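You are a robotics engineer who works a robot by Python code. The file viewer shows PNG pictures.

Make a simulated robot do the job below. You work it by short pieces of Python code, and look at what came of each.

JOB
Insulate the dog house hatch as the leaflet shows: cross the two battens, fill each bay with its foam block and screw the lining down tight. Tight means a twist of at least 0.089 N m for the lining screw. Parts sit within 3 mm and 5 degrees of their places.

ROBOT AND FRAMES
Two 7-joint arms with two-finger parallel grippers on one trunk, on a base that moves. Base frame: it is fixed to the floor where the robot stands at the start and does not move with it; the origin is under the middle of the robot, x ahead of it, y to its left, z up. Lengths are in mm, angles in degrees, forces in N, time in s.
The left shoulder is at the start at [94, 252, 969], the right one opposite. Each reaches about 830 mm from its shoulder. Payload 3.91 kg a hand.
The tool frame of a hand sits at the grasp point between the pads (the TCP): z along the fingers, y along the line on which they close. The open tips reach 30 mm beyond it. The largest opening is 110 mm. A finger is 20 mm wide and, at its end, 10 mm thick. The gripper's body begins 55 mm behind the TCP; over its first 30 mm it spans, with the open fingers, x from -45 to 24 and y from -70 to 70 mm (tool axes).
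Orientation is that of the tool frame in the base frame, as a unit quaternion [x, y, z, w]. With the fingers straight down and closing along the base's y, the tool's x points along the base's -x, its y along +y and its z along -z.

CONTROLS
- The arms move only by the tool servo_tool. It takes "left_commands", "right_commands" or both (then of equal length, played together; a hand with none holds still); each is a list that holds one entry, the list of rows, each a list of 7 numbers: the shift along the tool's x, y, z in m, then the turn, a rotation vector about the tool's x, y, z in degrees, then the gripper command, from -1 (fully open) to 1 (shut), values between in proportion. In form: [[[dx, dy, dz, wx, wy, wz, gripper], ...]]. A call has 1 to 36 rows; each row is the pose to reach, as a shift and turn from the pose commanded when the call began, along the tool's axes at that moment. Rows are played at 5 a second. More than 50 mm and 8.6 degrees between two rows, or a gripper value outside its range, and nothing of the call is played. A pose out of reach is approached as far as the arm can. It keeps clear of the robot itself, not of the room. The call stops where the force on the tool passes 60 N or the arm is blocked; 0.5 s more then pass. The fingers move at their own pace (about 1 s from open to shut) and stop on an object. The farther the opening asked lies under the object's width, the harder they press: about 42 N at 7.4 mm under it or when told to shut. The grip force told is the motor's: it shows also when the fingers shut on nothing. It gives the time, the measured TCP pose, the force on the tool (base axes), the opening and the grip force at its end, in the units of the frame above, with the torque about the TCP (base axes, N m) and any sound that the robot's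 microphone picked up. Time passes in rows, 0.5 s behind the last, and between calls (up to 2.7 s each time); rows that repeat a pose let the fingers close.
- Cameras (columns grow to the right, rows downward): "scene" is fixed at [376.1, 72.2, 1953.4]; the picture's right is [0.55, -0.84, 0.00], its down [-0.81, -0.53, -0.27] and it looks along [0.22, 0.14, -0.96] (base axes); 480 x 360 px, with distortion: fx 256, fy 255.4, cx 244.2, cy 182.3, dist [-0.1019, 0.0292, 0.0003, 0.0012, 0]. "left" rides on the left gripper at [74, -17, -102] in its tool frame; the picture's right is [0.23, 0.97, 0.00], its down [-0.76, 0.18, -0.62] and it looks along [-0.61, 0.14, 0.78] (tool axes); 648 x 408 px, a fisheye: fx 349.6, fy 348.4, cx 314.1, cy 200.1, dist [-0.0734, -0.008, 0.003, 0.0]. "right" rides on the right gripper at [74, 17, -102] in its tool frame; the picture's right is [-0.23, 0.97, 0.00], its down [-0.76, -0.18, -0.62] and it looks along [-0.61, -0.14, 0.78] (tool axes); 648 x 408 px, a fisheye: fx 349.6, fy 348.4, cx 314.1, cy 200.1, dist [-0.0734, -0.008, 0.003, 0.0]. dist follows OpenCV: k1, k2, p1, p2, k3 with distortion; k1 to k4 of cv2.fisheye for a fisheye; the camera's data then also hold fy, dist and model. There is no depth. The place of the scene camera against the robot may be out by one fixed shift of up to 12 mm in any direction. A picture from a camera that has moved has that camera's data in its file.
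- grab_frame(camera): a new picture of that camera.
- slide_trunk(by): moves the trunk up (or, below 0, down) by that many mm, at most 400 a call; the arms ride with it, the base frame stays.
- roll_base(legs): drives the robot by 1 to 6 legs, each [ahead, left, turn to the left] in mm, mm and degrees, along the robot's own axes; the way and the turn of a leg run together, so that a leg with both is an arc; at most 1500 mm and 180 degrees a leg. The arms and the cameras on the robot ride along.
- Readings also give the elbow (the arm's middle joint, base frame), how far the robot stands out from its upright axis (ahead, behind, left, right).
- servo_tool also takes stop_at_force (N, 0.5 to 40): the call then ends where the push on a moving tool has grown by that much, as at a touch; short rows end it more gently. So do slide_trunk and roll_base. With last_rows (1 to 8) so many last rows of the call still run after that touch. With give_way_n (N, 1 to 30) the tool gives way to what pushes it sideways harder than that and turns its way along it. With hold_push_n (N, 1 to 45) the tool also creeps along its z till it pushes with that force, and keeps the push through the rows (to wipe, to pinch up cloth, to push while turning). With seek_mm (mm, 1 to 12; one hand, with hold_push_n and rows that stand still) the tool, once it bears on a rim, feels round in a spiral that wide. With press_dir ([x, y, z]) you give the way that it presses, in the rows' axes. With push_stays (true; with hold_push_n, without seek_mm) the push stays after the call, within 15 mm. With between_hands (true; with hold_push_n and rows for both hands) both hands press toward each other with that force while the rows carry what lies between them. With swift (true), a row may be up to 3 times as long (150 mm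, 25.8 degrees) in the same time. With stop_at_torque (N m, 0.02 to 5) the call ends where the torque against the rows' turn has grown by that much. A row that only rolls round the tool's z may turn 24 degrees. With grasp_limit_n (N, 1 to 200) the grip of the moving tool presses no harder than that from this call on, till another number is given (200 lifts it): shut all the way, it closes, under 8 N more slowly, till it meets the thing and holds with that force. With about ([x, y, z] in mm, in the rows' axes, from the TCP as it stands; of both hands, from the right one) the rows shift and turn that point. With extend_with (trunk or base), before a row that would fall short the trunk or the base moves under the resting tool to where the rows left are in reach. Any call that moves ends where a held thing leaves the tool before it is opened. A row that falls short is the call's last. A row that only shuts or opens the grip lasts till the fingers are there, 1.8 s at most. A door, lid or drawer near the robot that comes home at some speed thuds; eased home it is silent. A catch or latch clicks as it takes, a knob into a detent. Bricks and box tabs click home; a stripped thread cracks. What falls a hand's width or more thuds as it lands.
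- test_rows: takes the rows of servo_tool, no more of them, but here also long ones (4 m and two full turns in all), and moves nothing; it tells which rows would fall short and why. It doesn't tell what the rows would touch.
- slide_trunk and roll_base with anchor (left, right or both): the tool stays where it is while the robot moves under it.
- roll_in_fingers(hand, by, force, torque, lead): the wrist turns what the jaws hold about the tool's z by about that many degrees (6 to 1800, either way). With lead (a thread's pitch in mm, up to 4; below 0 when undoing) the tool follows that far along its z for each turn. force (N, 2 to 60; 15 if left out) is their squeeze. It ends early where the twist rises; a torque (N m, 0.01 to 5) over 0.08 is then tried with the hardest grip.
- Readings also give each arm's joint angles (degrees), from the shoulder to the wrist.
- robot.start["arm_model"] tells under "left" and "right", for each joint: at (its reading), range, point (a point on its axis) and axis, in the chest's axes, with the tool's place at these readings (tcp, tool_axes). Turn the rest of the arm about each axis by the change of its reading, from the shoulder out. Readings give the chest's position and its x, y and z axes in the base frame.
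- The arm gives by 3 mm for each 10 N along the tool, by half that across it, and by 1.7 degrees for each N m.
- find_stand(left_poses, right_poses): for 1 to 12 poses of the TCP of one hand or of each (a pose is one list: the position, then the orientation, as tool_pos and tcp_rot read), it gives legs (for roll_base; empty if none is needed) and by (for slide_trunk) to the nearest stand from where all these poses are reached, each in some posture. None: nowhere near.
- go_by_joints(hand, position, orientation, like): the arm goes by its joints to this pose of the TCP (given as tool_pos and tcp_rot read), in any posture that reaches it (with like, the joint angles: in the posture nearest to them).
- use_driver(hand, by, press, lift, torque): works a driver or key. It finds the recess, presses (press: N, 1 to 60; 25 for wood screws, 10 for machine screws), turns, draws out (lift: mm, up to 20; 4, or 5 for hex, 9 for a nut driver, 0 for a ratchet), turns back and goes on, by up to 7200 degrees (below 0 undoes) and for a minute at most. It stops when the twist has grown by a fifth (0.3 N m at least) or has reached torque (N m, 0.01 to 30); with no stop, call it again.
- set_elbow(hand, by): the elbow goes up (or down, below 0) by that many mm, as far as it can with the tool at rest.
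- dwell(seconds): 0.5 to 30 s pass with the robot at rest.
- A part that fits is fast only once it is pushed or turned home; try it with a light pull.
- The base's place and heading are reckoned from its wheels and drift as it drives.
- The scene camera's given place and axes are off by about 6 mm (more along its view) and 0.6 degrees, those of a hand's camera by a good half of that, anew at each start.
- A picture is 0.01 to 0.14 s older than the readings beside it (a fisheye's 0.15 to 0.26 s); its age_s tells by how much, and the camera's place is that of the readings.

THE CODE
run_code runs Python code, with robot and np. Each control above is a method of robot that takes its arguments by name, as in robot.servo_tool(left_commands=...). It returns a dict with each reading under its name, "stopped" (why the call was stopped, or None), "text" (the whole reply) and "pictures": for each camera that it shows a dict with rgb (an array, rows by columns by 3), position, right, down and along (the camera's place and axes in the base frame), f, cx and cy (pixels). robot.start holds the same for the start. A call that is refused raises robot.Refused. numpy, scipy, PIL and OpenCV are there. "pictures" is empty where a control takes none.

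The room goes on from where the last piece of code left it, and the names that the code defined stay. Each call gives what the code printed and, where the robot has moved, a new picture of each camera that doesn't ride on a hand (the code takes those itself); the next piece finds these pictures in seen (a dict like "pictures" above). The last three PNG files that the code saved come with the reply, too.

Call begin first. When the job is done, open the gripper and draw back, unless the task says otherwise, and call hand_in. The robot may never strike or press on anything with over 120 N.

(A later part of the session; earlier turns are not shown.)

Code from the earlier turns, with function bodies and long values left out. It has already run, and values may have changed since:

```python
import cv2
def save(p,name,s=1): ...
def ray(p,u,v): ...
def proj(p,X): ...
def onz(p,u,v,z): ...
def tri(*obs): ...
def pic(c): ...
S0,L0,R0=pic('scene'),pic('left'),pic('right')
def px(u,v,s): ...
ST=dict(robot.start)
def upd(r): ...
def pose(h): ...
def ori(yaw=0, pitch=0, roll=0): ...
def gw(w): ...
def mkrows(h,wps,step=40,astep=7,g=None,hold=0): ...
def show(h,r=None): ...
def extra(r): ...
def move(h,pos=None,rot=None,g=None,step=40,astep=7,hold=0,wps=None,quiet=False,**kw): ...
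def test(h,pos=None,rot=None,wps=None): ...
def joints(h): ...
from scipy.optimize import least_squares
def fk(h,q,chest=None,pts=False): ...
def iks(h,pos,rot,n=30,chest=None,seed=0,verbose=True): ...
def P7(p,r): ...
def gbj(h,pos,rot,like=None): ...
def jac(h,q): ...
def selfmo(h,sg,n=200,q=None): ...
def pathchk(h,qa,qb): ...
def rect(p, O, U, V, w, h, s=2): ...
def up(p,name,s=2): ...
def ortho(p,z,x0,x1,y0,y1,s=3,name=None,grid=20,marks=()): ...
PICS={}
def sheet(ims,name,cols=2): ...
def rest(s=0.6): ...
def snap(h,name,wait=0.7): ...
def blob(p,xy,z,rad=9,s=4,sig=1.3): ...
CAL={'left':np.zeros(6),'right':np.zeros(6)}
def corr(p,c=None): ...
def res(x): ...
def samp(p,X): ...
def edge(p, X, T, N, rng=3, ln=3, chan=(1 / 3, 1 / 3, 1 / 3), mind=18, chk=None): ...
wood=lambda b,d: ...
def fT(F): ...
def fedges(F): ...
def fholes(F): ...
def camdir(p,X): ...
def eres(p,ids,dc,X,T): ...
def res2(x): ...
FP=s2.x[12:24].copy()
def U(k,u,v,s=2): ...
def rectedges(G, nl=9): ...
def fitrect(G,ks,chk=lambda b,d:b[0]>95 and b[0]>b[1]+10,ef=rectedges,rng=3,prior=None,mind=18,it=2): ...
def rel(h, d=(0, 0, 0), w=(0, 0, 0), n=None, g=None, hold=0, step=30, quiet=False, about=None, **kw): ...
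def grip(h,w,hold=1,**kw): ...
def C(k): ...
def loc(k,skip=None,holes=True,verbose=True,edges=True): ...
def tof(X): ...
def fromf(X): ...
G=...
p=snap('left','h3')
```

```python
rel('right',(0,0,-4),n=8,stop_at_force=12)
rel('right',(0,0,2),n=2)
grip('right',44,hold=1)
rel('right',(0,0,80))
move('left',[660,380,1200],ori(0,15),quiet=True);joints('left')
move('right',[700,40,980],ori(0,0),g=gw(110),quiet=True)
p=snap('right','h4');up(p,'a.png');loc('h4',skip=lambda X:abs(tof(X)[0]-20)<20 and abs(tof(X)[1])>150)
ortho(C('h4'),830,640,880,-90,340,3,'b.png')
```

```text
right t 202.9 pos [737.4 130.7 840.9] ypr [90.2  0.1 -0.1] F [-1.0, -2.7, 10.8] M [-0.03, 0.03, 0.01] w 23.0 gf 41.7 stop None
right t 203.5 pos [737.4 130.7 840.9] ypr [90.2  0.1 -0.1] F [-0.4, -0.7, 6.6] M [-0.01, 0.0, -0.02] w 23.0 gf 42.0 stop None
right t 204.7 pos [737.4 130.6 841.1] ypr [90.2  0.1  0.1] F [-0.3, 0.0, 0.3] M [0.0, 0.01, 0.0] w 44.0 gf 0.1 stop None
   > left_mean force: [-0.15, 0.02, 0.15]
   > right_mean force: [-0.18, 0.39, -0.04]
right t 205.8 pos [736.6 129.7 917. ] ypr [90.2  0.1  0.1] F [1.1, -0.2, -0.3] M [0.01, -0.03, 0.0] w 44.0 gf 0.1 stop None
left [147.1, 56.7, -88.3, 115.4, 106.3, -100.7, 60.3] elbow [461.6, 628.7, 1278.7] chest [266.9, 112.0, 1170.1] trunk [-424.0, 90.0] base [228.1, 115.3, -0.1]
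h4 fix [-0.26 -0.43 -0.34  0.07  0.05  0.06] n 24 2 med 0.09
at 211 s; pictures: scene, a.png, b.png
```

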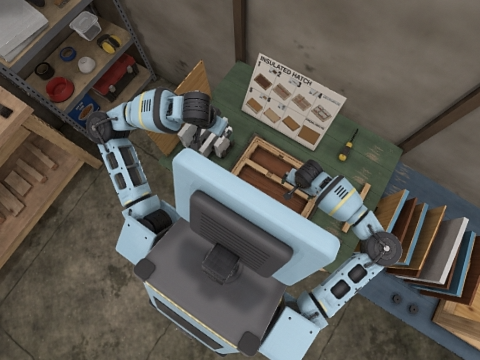

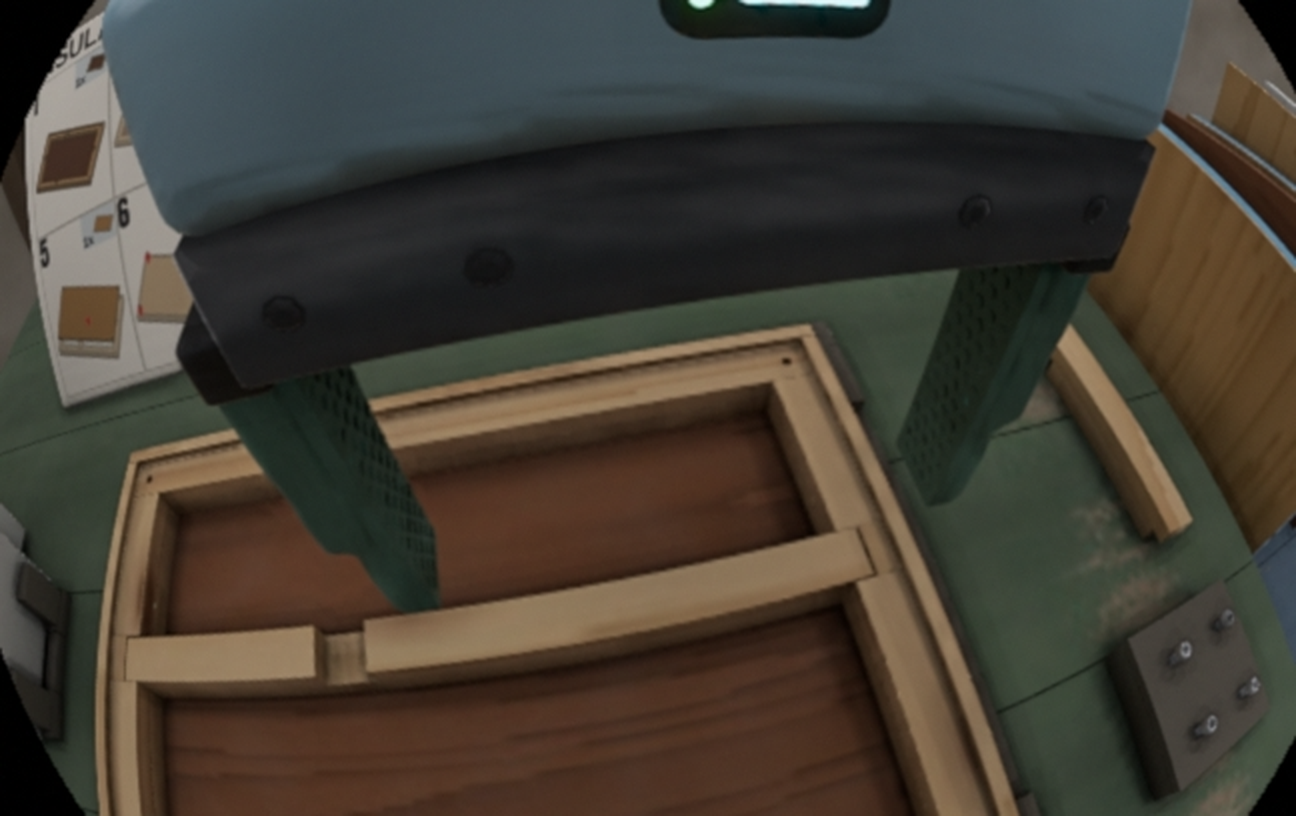

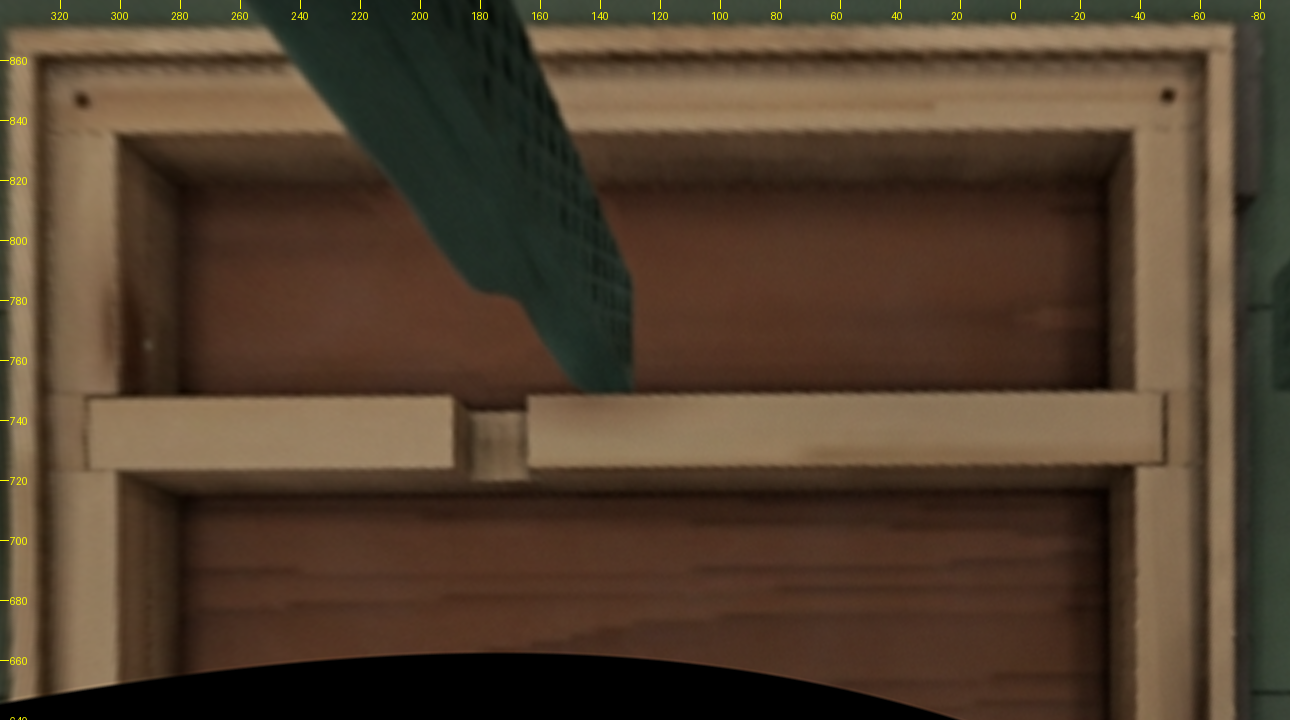

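```python
BS=fitrect([822,-240,824,0,130,12],['rb0','rb1','rb2','rb3'],rng=4,prior=[20,20,.01,20,20,20])
move('right',[811,-240,940],ori(0.3,0),g=gw(44));joints('right')
move('right',[811,-240,880],ori(0.3,0),step=15)
p=snap('right','g3');show('right');up(p,'a.png')
fitrect(BS,['g3'],prior=[20,20,.01,20,.01,.01])
```

```text
fit [ 822.84 -240.54  824.      0.28  130.11   12.12] n {'rb0': 24, 'rb1': 14, 'rb2': 5, 'rb3': 20} med 0.328
right t 213.5 pos [ 810.9 -241.4  938.2] ypr [ 0.3 -0.3  0.1] F [0.1, -0.3, -0.4] M [0.0, 0.05, 0.01] w 43.6 gf 0.0 stop None
   > right joints allow a turn about the tool's z of: [140.0, -200.0]
right [117.9, 47.6, -102.0, 77.7, 94.8, -81.6, 29.2] elbow [528.8, -367.9, 1171.5] chest [267.4, 112.0, 1170.7] trunk [-424.0, 90.0] base [228.1, 115.3, -0.1]
right t 214.8 pos [ 811.  -240.1  880.9] ypr [0.3 0.1 0.3] F [-0.3, 0.7, 0.1] M [0.01, -0.03, -0.02] w 43.6 gf 0.0 stop None
   > right joints allow a turn about the tool's z of: [140.0, -200.0]
right t 215.5 pos [ 810.9 -239.8  880.9] ypr [0.3 0.1 0.3] F [0.6, 0.3, -0.6] M [-0.02, -0.02, 0.03] w 43.6 gf 0.0 stop None
fit [ 822.84 -240.68  824.      0.26  130.11   12.12] n {'g3': 10} med 0.048
at 215 s; pictures: scene, a.png
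```

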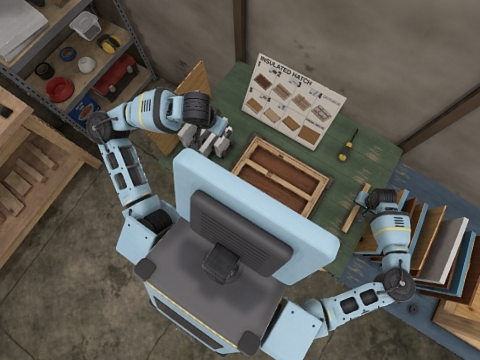

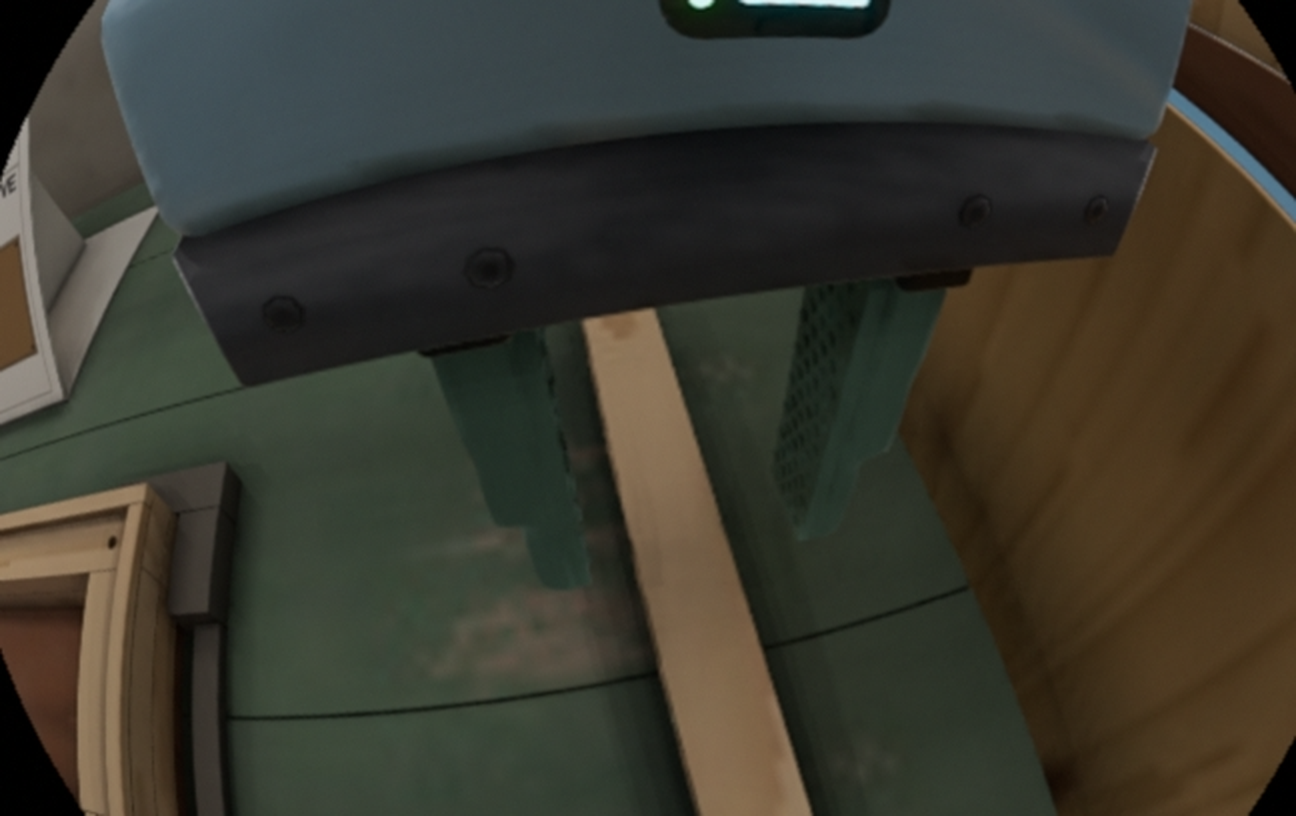

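```python
rel('right',(0,-0.4,-45),n=6,stop_at_force=6)
grip('right',0,hold=2)
rest();show('right');pg,rg_=pose('right')
rel('right',(0,0,80),n=5)
off=pg[0]-822.6
tg=fromf([off,45,0]);print(tg)
move('right',[tg[0],tg[1],910],ori(0.22,0),step=30);joints('right')
move('right',[tg[0],tg[1],pg[2]+35],ori(0.22,0),step=10)
p=snap('right','h5');show('right');up(p,'a.png')
move('left',[725,340,1060],ori(-90,0),quiet=True);joints('left')
move('left',[715,335,980],ori(-90,0),quiet=True);joints('left')
p=snap('left','h6');up(p,'b.png')
```

```text
right t 217.8 pos [ 809.2 -239.2  834.6] ypr [ 0.2  0.2 -0. ] F [-0.8, 0.0, -0.9] M [0.01, -0.01, 0.01] w 43.6 gf 0.1 stop None
right t 218.9 pos [ 810.2 -238.9  836.4] ypr [ 0.1  0.2 -0. ] F [-0.2, -0.3, 0.3] M [-0.02, -0.02, -0.01] w 23.2 gf 41.9 stop None
   > left_mean force: [0.38, 0.1, -0.3]
   > right_mean force: [0.05, 0.16, 0.06]
right t 219.5 pos [ 810.2 -238.8  836.4] ypr [ 0.1  0.2 -0. ] F [0.5, -0.3, 1.0] M [-0.05, 0.01, 0.01] w 23.2 gf 41.8 stop None
right t 220.9 pos [ 810.9 -240.   916. ] ypr [ 0.1  0.2 -0. ] F [0.2, 0.2, -0.4] M [0.02, 0.0, 0.03] w 23.2 gf 41.9 stop None
[703.83 176.05 830.05]
right t 224.4 pos [701.8 176.2 911.1] ypr [-0.   0.1  0.2] F [0.5, 0.3, -1.0] M [0.01, 0.0, 0.03] w 23.2 gf 42.1 stop None
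   > right joints allow a turn about the tool's z of: [90.0, -250.0]
right [113.5, 1.1, -100.4, 80.9, 91.0, -79.4, 79.6] elbow [615.4, -117.5, 1153.6] chest [265.5, 112.2, 1171.7] trunk [-424.0, 90.0] base [228.1, 115.3, -0.1]
right t 225.6 pos [705.1 175.6 871. ] ypr [0.1 0.1 0.2] F [-0.3, 0.5, 0.3] M [-0.02, -0.01, -0.01] w 23.2 gf 41.5 stop None
   > right joints allow a turn about the tool's z of: [90.0, -250.0]
right t 226.3 pos [705.5 175.4 871.4] ypr [ 0.6 -0.2  0. ] F [-0.4, 0.2, 1.1] M [0.0, -0.01, -0.01] w 23.2 gf 42.4 stop None
left [126.2, 45.5, -91.5, 101.9, 100.2, -95.2, -32.9] elbow [535.0, 578.6, 1217.7] chest [266.5, 112.0, 1172.3] trunk [-424.0, 90.0] base [228.1, 115.3, -0.1]
left [120.2, 46.5, -96.0, 106.7, 93.1, -87.3, -30.4] elbow [533.2, 585.8, 1185.5] chest [267.4, 113.2, 1168.8] trunk [-424.0, 90.0] base [228.1, 115.3, -0.1]
at 231 s; pictures: scene, a.png, b.png
```

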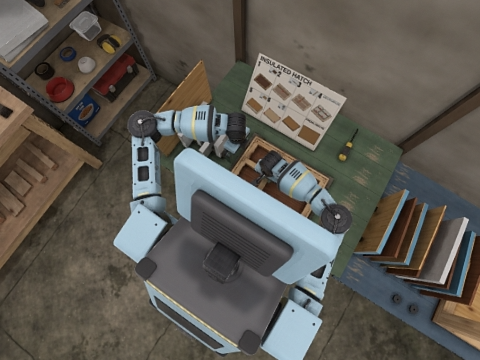

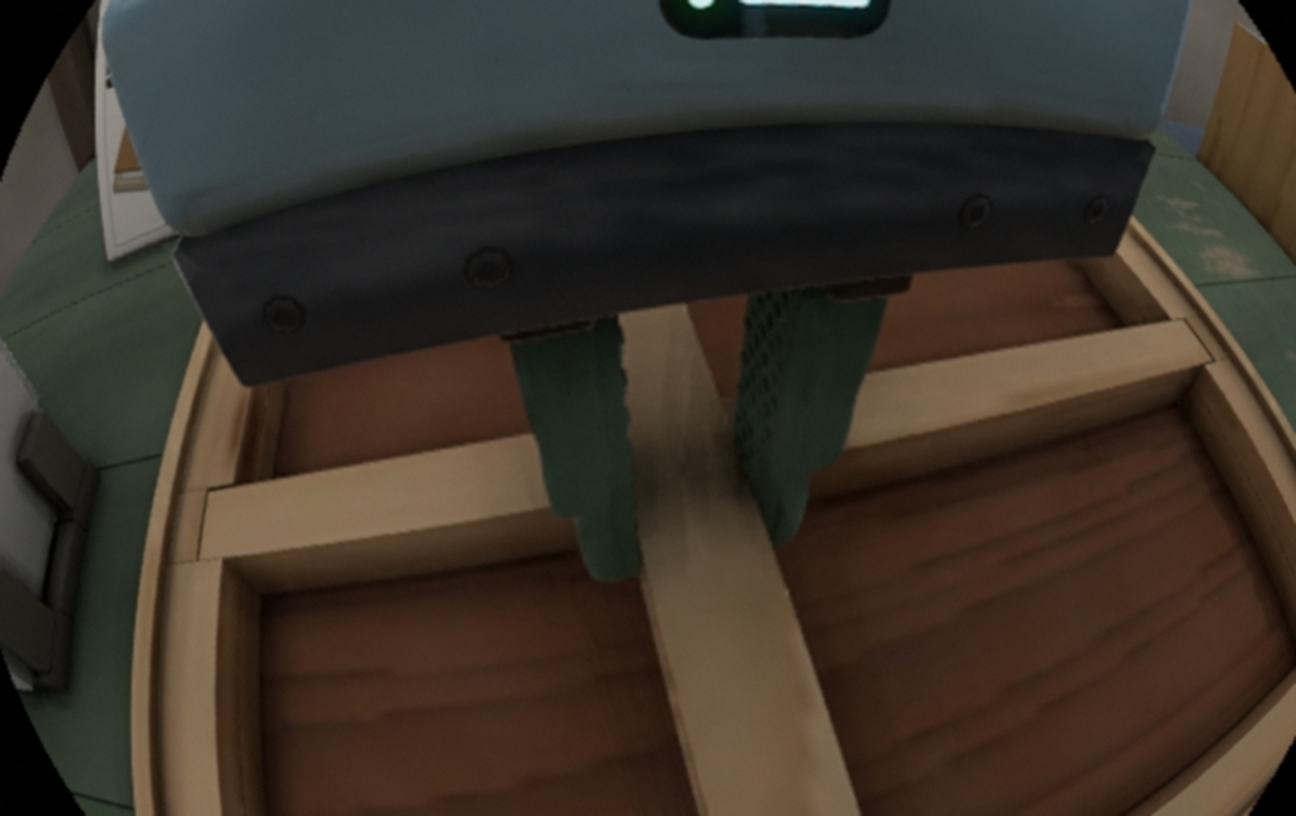

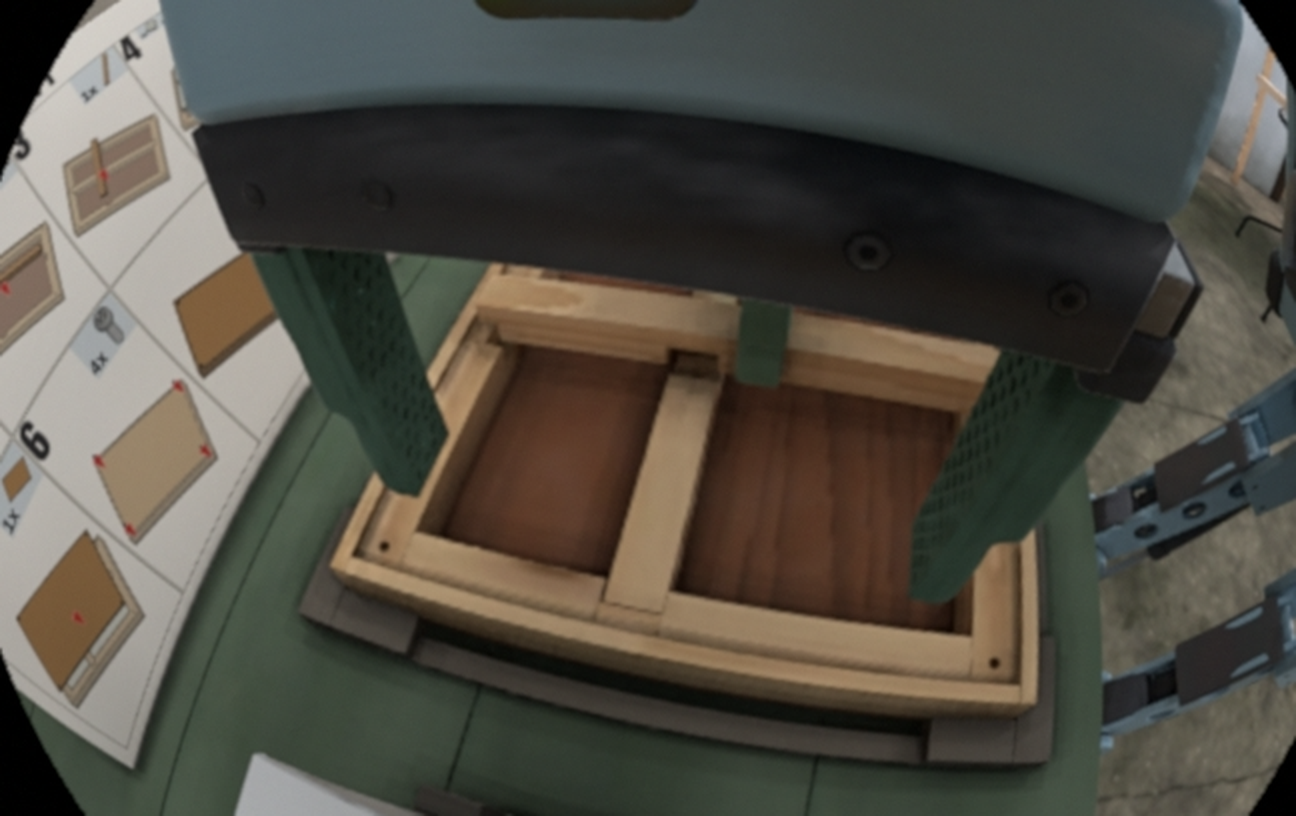

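```python
move('left',[825,315,960],ori(-90,0),quiet=True);joints('left')
p=snap('left','h7');up(p,'a.png')
move('left',[610,315,960],ori(-90,0),quiet=True);joints('left')
p=snap('left','h8');up(p,'b.png');p=snap('right','h5',0);show('right')
sk=lambda X:(abs(tof(X)[0]-20)<20 and abs(tof(X)[1])>150) or (abs(tof(X)[0])>100 and -20<tof(X)[1]<70)
for k in('h5','h6','h7','h8'): loc(k,skip=sk)
G=fitrect([717.5,175.6,859,0.4,129.6,12],['h5','h6','h7','h8'],prior=[20,20,20,20,20,20],chk=lambda b,d:b[0]>70 and b[0]>b[1]+5,rng=2.5,mind=12)
print(tof(G[:3]),G[3]-FP[3])
sheet([ortho(C(k),G[2],570,870,140,215,4).transpose(1,0,2) for k in('h5','h6','h7','h8')],'c.png',1)
```

```text
left [116.4, 30.9, -95.8, 76.0, 93.1, -86.2, -44.9] elbow [585.7, 509.7, 1169.0] chest [267.2, 112.5, 1170.3] trunk [-424.0, 90.0] base [228.2, 115.3, -0.1]
left [118.3, 52.0, -96.8, 129.4, 89.4, -85.5, -12.6] elbow [512.8, 608.3, 1174.1] chest [267.3, 111.1, 1169.0] trunk [-424.0, 90.0] base [228.1, 115.3, -0.1]
right t 234.9 pos [705.  174.4 871.6] ypr [ 0.6 -0.2  0. ] F [-0.3, 0.0, -0.7] M [-0.02, 0.02, 0.0] w 23.2 gf 42.7 stop None
h5 fix [-0.84 -2.07  0.07 -0.03  0.03 -0.1 ] n 12 0 med 0.07
h6 fix [ 0.18 -1.   -0.19  0.09  0.01  0.01] n 14 2 med 0.08
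h7 fix [-0.08 -0.13 -0.26  0.03 -0.01  0.01] n 17 2 med 0.06
h8 fix [-0.37 -1.23  0.12  0.1  -0.07 -0.03] n 16 2 med 0.07
fit [717.41 176.9  860.18   0.91 129.4   12.13] n {'h5': 5, 'h6': 18, 'h7': 16, 'h8': 13} med 0.144
[ 1.18 45.79 30.13] 0.6941331698439497
at 235 s; pictures: scene, a.png, b.png, c.png
```

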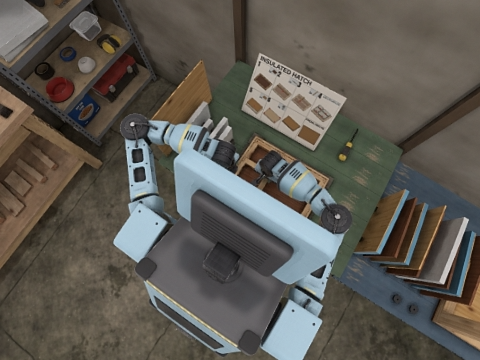

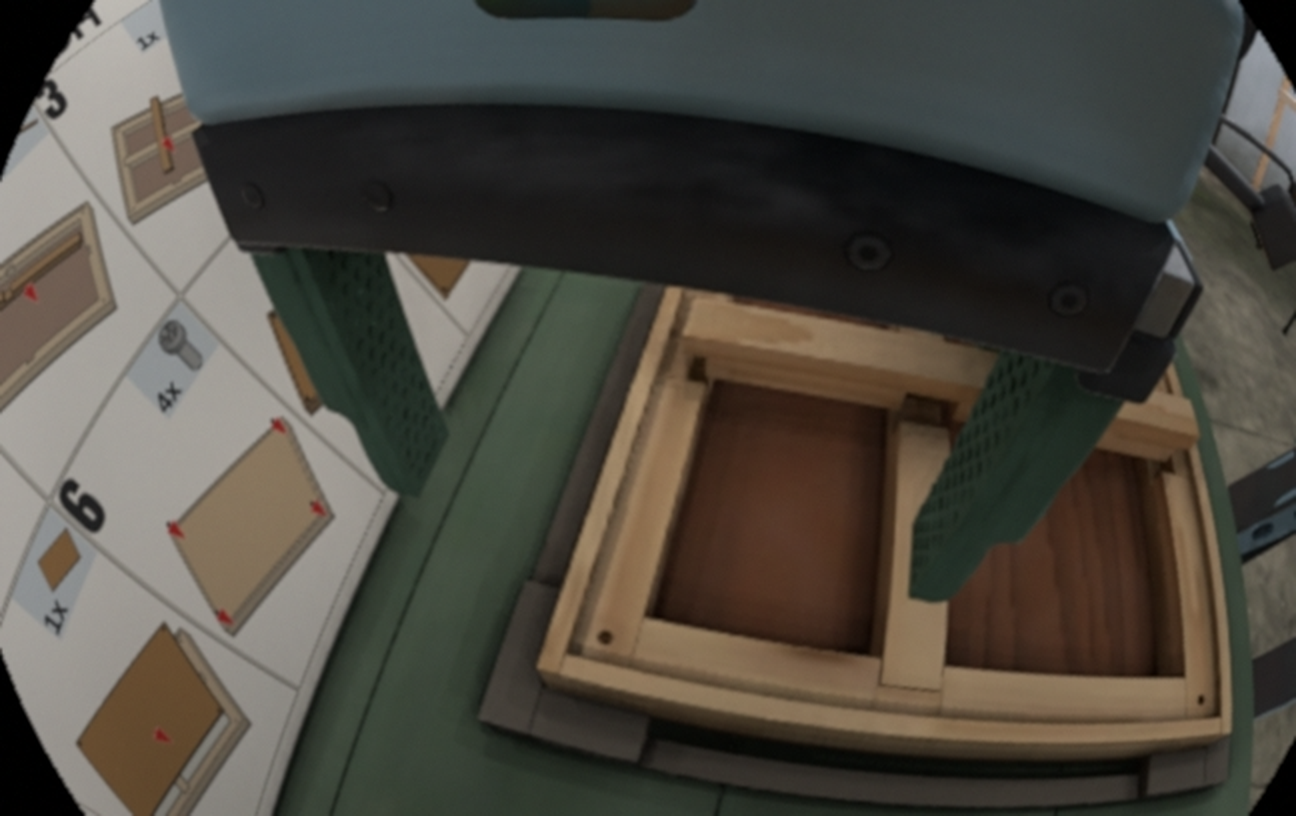

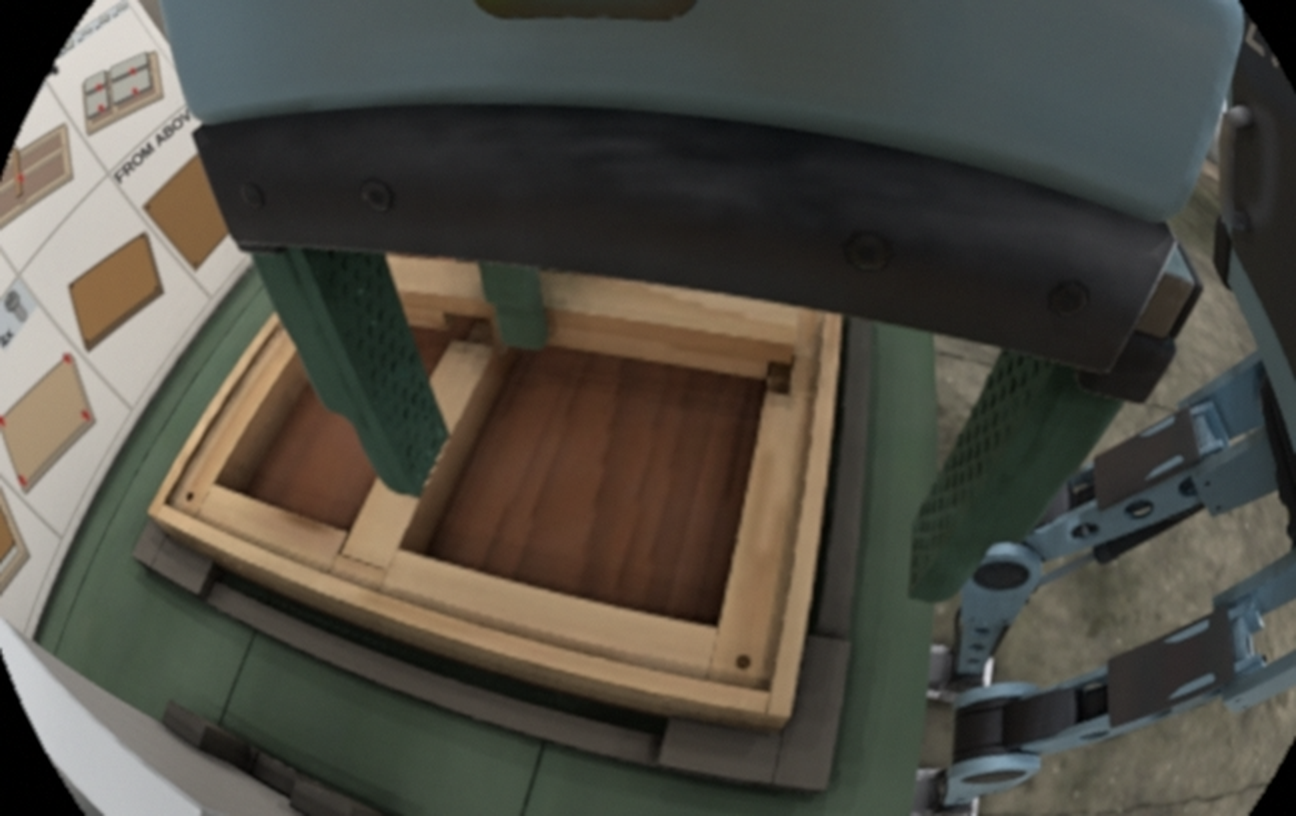

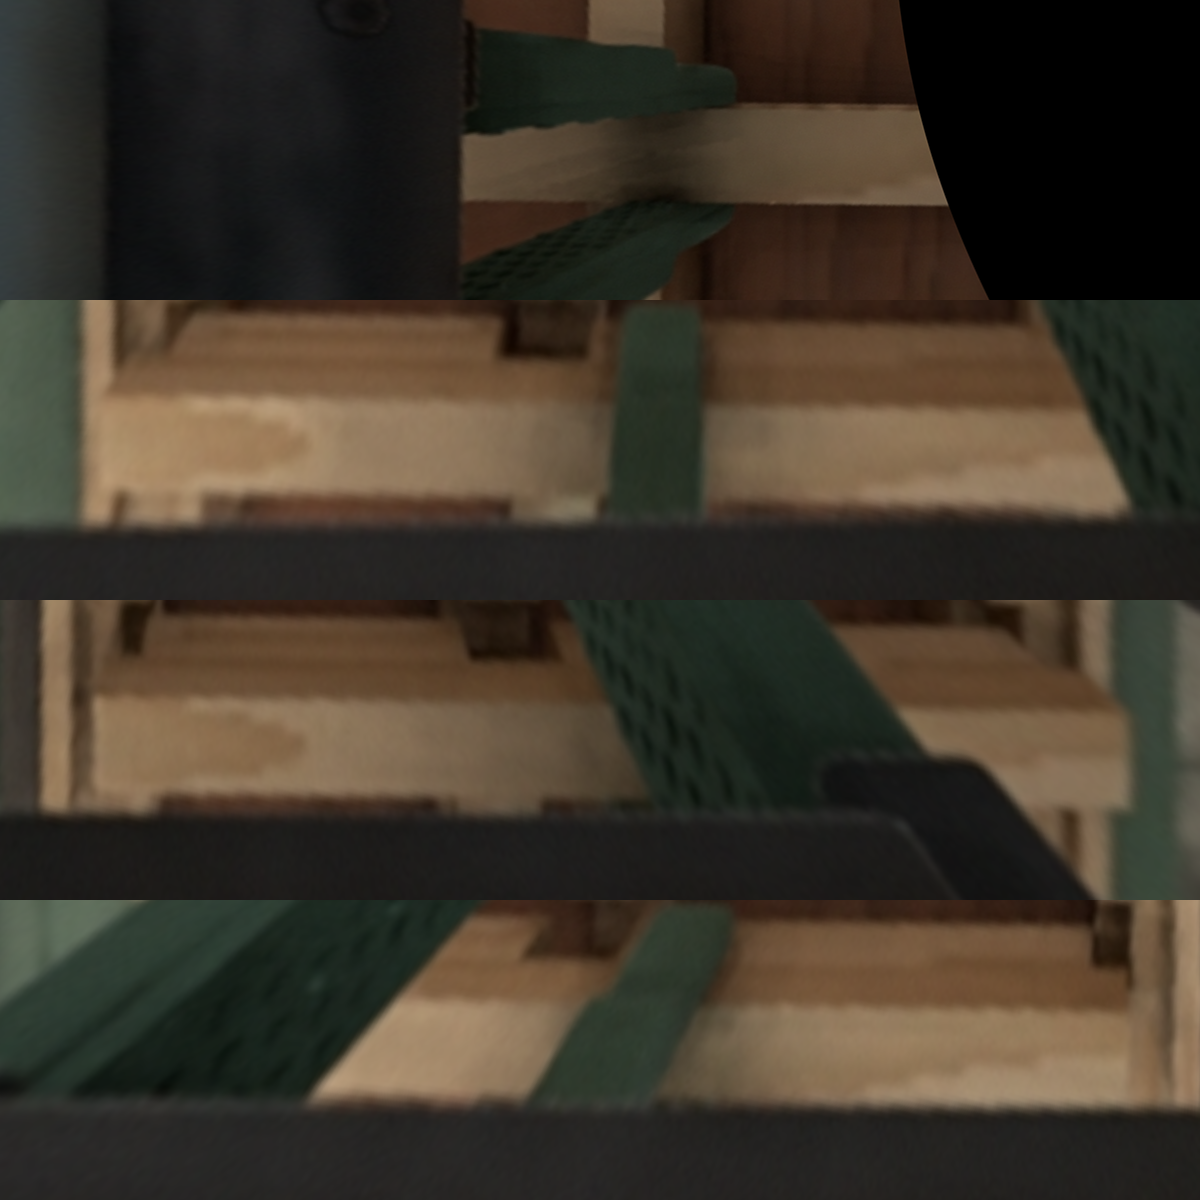

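```python
move('left',[760,320,1000],ori(-90,0),quiet=True);joints('left')
rel('right',(-1.2,-0.4,-2),w=(0,0,-0.45),hold=1)
snap('left','h6');snap('right','h5',0);show('right')
for k in('h5','h6'): loc(k,skip=sk)
G=fitrect([716.3,176.2,857.5,0.4,129.5,12.1],['h5','h6'],prior=[20,20,20,20,.01,.1],chk=lambda b,d:b[0]>70 and b[0]>b[1]+5,rng=2.5,mind=12)
print(tof(G[:3]),G[3]-FP[3])
S=pic('scene')
sheet([cv2.resize(x['rgb'][40:190,120:270],None,fx=4,fy=4,interpolation=cv2.INTER_CUBIC) for x in(S0,S)],'a.png')
sheet([ortho(C(k),G[2],570,870,140,215,4).transpose(1,0,2) for k in('h5','h6')],'c.png',1)
```

```text
left [120.0, 39.7, -94.2, 94.4, 94.9, -89.4, -35.4] elbow [560.9, 554.7, 1193.4] chest [266.8, 112.2, 1172.5] trunk [-424.0, 90.0] base [228.2, 115.3, -0.1]
right t 236.5 pos [704.5 174.2 868. ] ypr [ 0.  -0.2  0.1] F [-0.5, 0.2, 0.0] M [-0.01, 0.05, 0.02] w 23.2 gf 41.4 stop None
right t 237.2 pos [704.5 174.1 868.1] ypr [ 0.  -0.2  0.1] F [0.7, 1.0, -0.5] M [0.01, -0.01, 0.0] w 23.2 gf 42.0 stop None
h5 fix [-0.98 -0.51  0.23 -0.05  0.04 -0.21] n 12 0 med 0.11
h6 fix [-0.12 -0.25 -0.16  0.01 -0.02  0.05] n 17 2 med 0.05
fit [715.46 176.14 857.75   0.19 129.5   12.06] n {'h5': 5, 'h6': 14} med 0.1
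[-0.77 45.04 27.69] -0.029629284645560222
at 237 s; pictures: scene, a.png, c.png
```

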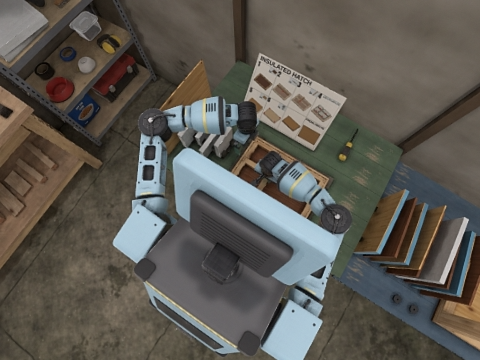

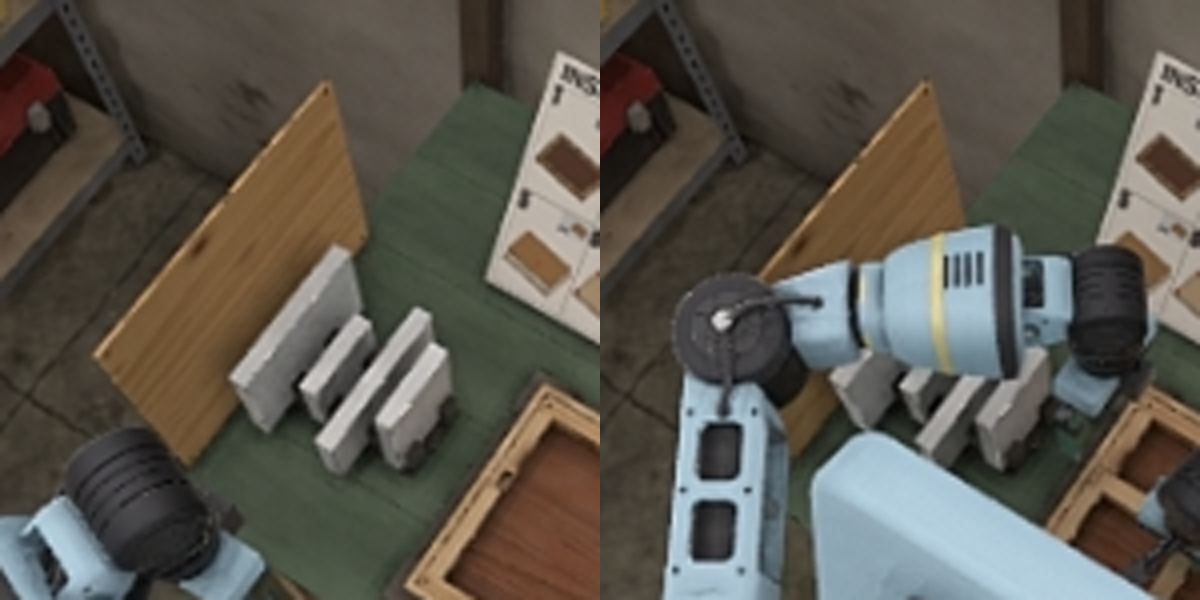

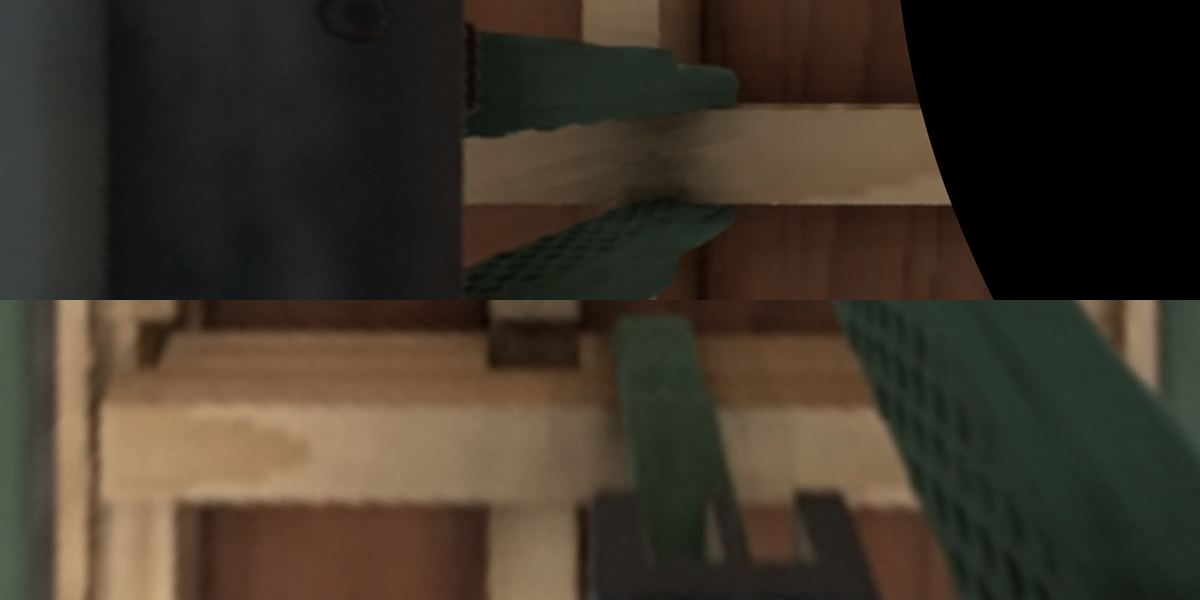

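```python
rel('right',(0.7,0,0),hold=1)
rel('right',(0,0,-29),n=29,stop_at_force=4)
p=snap('left','h3');up(p,'a.png');show('right');print(ST['right_mean force'])
```

```text
right t 237.7 pos [704.6 174.1 868.1] ypr [ 0.  -0.2  0.1] F [0.1, -0.3, -0.3] M [0.0, 0.01, -0.01] w 23.2 gf 42.0 stop None
right t 244.2 pos [704.9 175.2 843.6] ypr [-0.   0.1  0.1] F [0.1, 0.4, 1.6] M [-0.02, -0.2, 0.06] w 23.2 gf 42.0 stop stopped in row 29 (right hand): the force on the tool changed by as much as was asked; the commanded pose now lies on the row's line, as far along as the tool got
   > stopped in row 29 (right hand): the force on the tool changed by as much as was asked; the commanded pose now lies on the row's line, as far along as the tool got
right t 244.9 pos [704.9 175.2 843.5] ypr [-0.   0.1  0.1] F [-0.9, -0.7, 0.3] M [-0.03, -0.21, 0.05] w 23.2 gf 41.7 stop None
[-1.39, -0.24, 1.16]
at 245 s; pictures: scene, a.png
```

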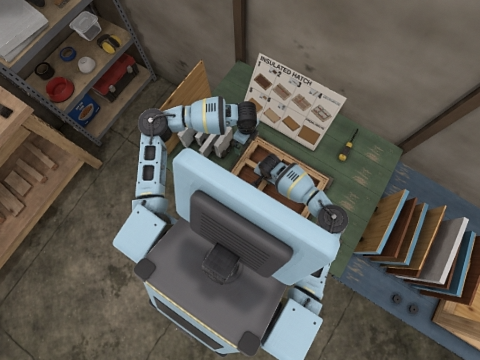

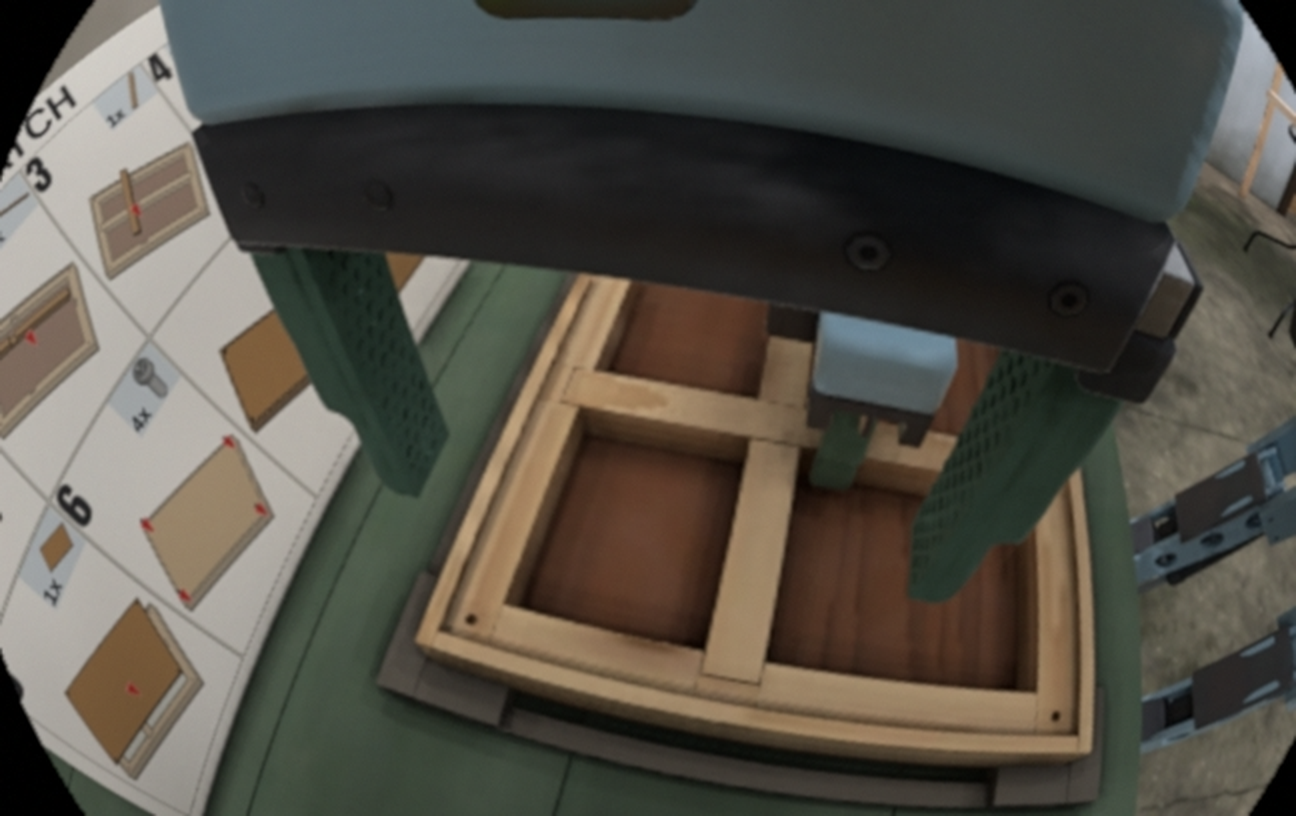

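```python
rel('right',(0,0,-5),n=10,stop_at_force=12)
rel('right',(0,0,2),n=2)
grip('right',44,hold=1)
rel('right',(0,0,90))
move('right',[680,-100,1100],ori(0,0),g=gw(110),quiet=True)
move('left',[740,200,1000],ori(-90,0),quiet=True)
move('left',[640,200,1030],ori(0,0),quiet=True);joints('left')
p=snap('left','h4');up(p,'a.png');loc('h4',skip=sk)
ortho(C('h4'),830,560,880,-90,340,3,'b.png')
```

```text
right t 247.1 pos [704.9 175.  843.1] ypr [ 0.1  0.2 -0. ] F [-2.6, -1.9, 11.3] M [-0.1, -0.16, 0.07] w 23.2 gf 42.1 stop None
right t 247.7 pos [704.9 175.  843.2] ypr [ 0.1  0.2 -0. ] F [-1.5, -0.8, 7.4] M [-0.03, -0.29, 0.05] w 23.2 gf 41.8 stop None
right t 248.9 pos [705.  176.1 842.3] ypr [ 0.1  0.2 -0. ] F [0.2, 0.3, -0.2] M [0.01, 0.02, -0.04] w 43.8 gf 0.2 stop None
   > left_mean force: [0.09, 0.26, 0.01]
   > right_mean force: [-0.44, 0.0, -0.01]
right t 250.1 pos [705.2 175.1 929.3] ypr [ 0.  -0.  -0.1] F [0.4, -0.8, 0.3] M [0.02, -0.01, -0.02] w 43.8 gf 0.0 stop None
left [125.1, 29.5, -94.3, 114.5, 100.0, -86.7, 84.5] elbow [580.4, 501.9, 1229.0] chest [264.8, 112.0, 1178.1] trunk [-430.0, 85.0] base [228.1, 115.3, -0.1]
h4 fix [-0.42  0.16 -0.08  0.06 -0.01 -0.08] n 28 3 med 0.06
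at 257 s; pictures: scene, a.png, b.png
```

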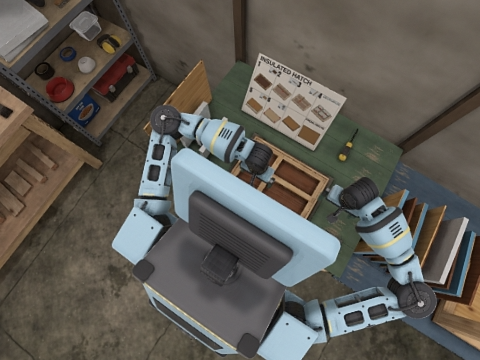

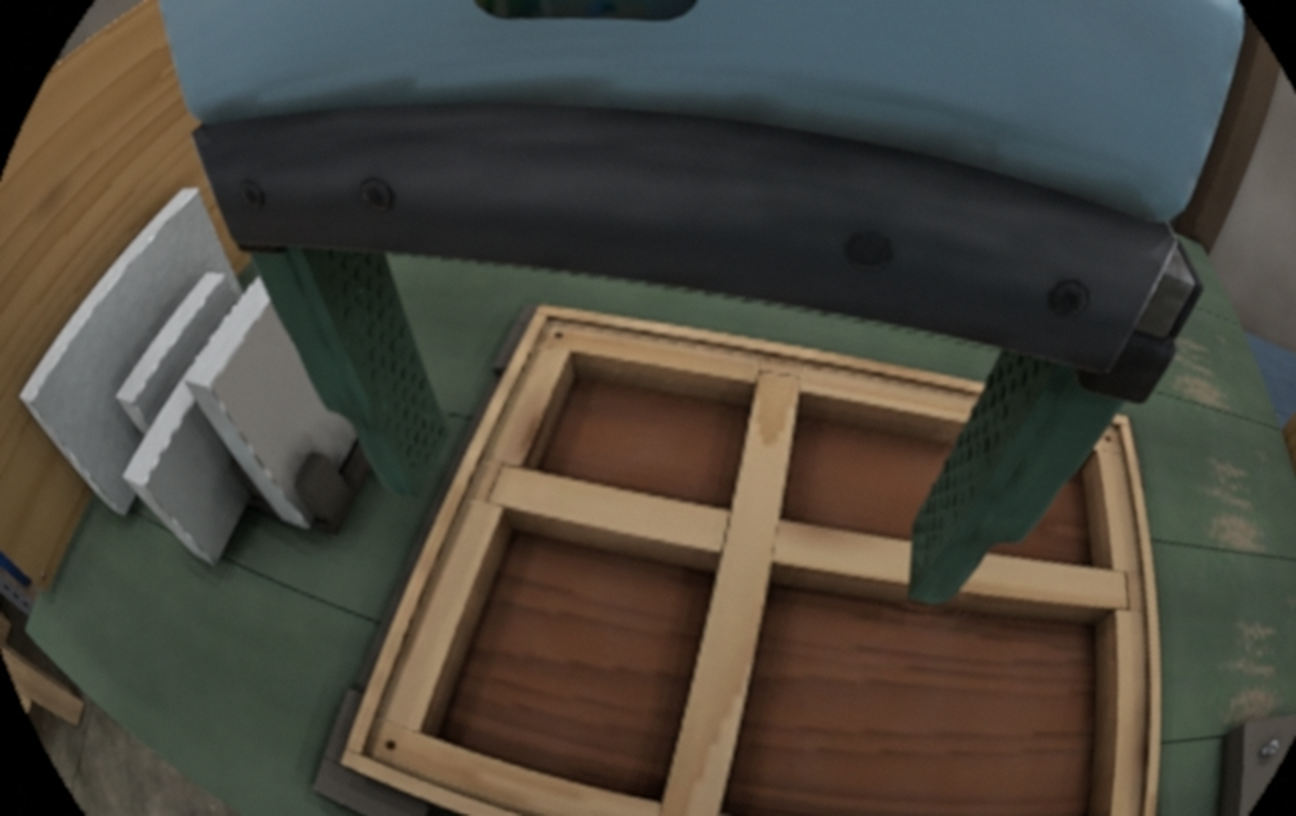

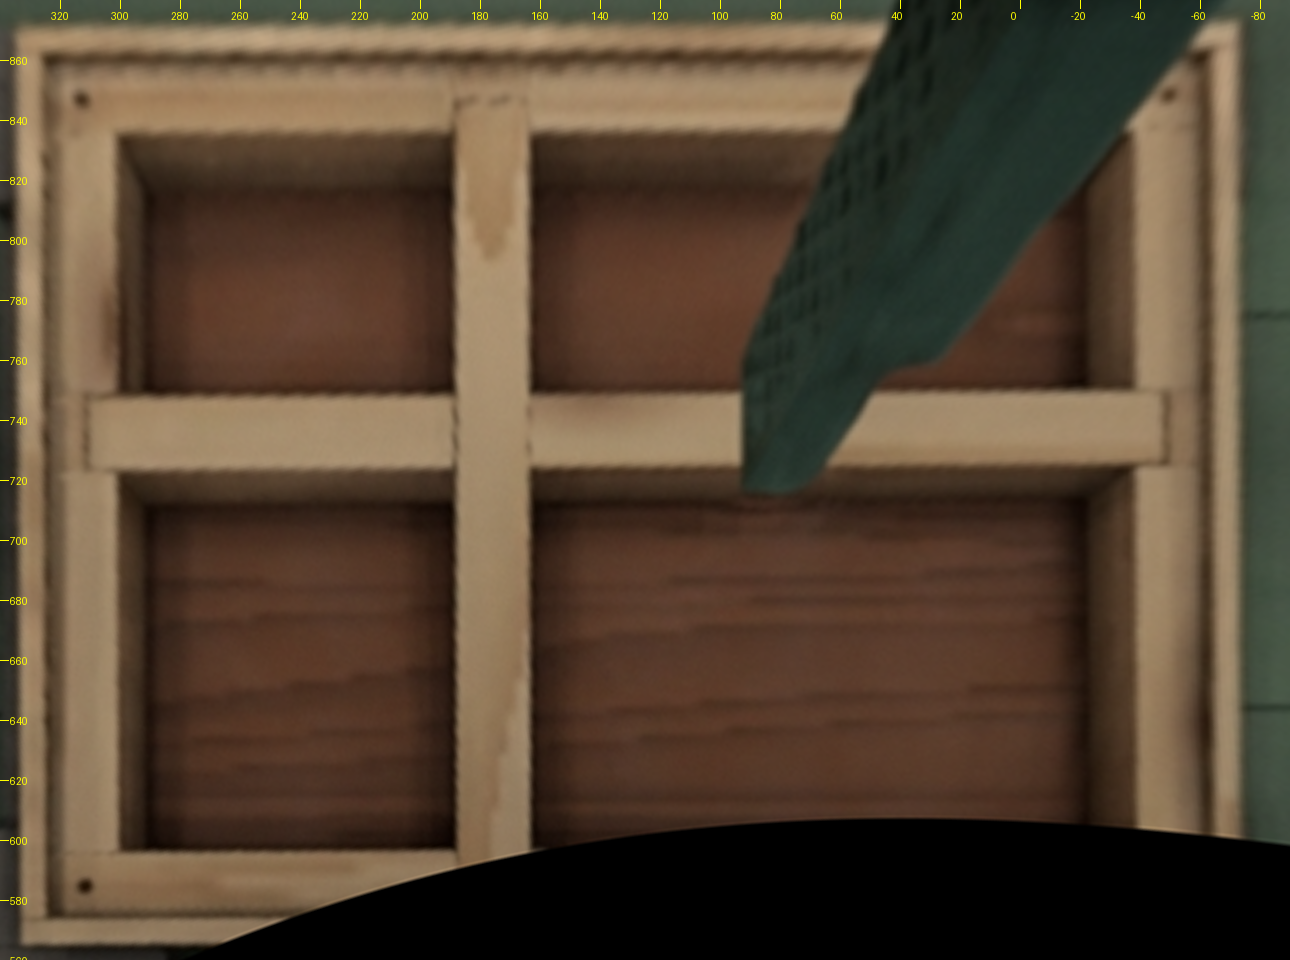

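```python
r=upd(robot.slide_trunk(by=40));joints('left')
for i,(ps,o) in enumerate([([720,330,1080],ori(70,0)),([660,440,1130],ori(0,0)),([790,440,1130],ori(50,0))]):
    move('left',ps,o,quiet=True);p=snap('left','f%d'%i);show('left');joints('left');up(p,'abc'[i]+'.png')
```

```text
left [100.6, 27.4, -74.1, 110.8, 89.0, -103.7, 82.4] elbow [572.0, 491.3, 1185.9] chest [247.3, 112.5, 1220.3] trunk [-470.0, 45.0] base [228.2, 115.3, -0.1]
left t 261.7 pos [ 718.9  331.2 1080.7] ypr [70.   0.2  0. ] F [-0.2, -0.3, 0.9] M [0.03, 0.01, -0.02] w 110.3 gf 0.0 stop None
left [103.7, 42.1, -75.1, 100.0, 89.2, -102.7, 127.3] elbow [532.3, 566.0, 1203.6] chest [246.9, 112.6, 1219.8] trunk [-470.0, 45.0] base [228.1, 115.3, -0.1]
left t 264.8 pos [ 660.2  438.  1131. ] ypr [-0.1  0.3  0.1] F [-0.2, 0.4, -0.9] M [-0.02, 0.01, 0.03] w 110.3 gf 0.1 stop None
left [104.9, 61.0, -68.3, 110.5, 95.7, -108.7, 50.1] elbow [451.6, 642.0, 1217.6] chest [246.1, 111.5, 1221.5] trunk [-470.0, 45.0] base [228.1, 115.3, -0.1]
left t 267.6 pos [ 789.6  441.4 1128.8] ypr [50.2 -0.2  0.5] F [-0.2, -1.1, -0.1] M [0.02, 0.04, 0.02] w 110.3 gf 0.1 stop None
left [111.1, 43.8, -77.9, 75.9, 89.3, -105.4, 82.5] elbow [524.0, 569.1, 1241.2] chest [245.8, 111.5, 1221.9] trunk [-470.0, 45.0] base [228.1, 115.3, -0.1]
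at 268 s; pictures: scene, a.png, b.png, c.png
```

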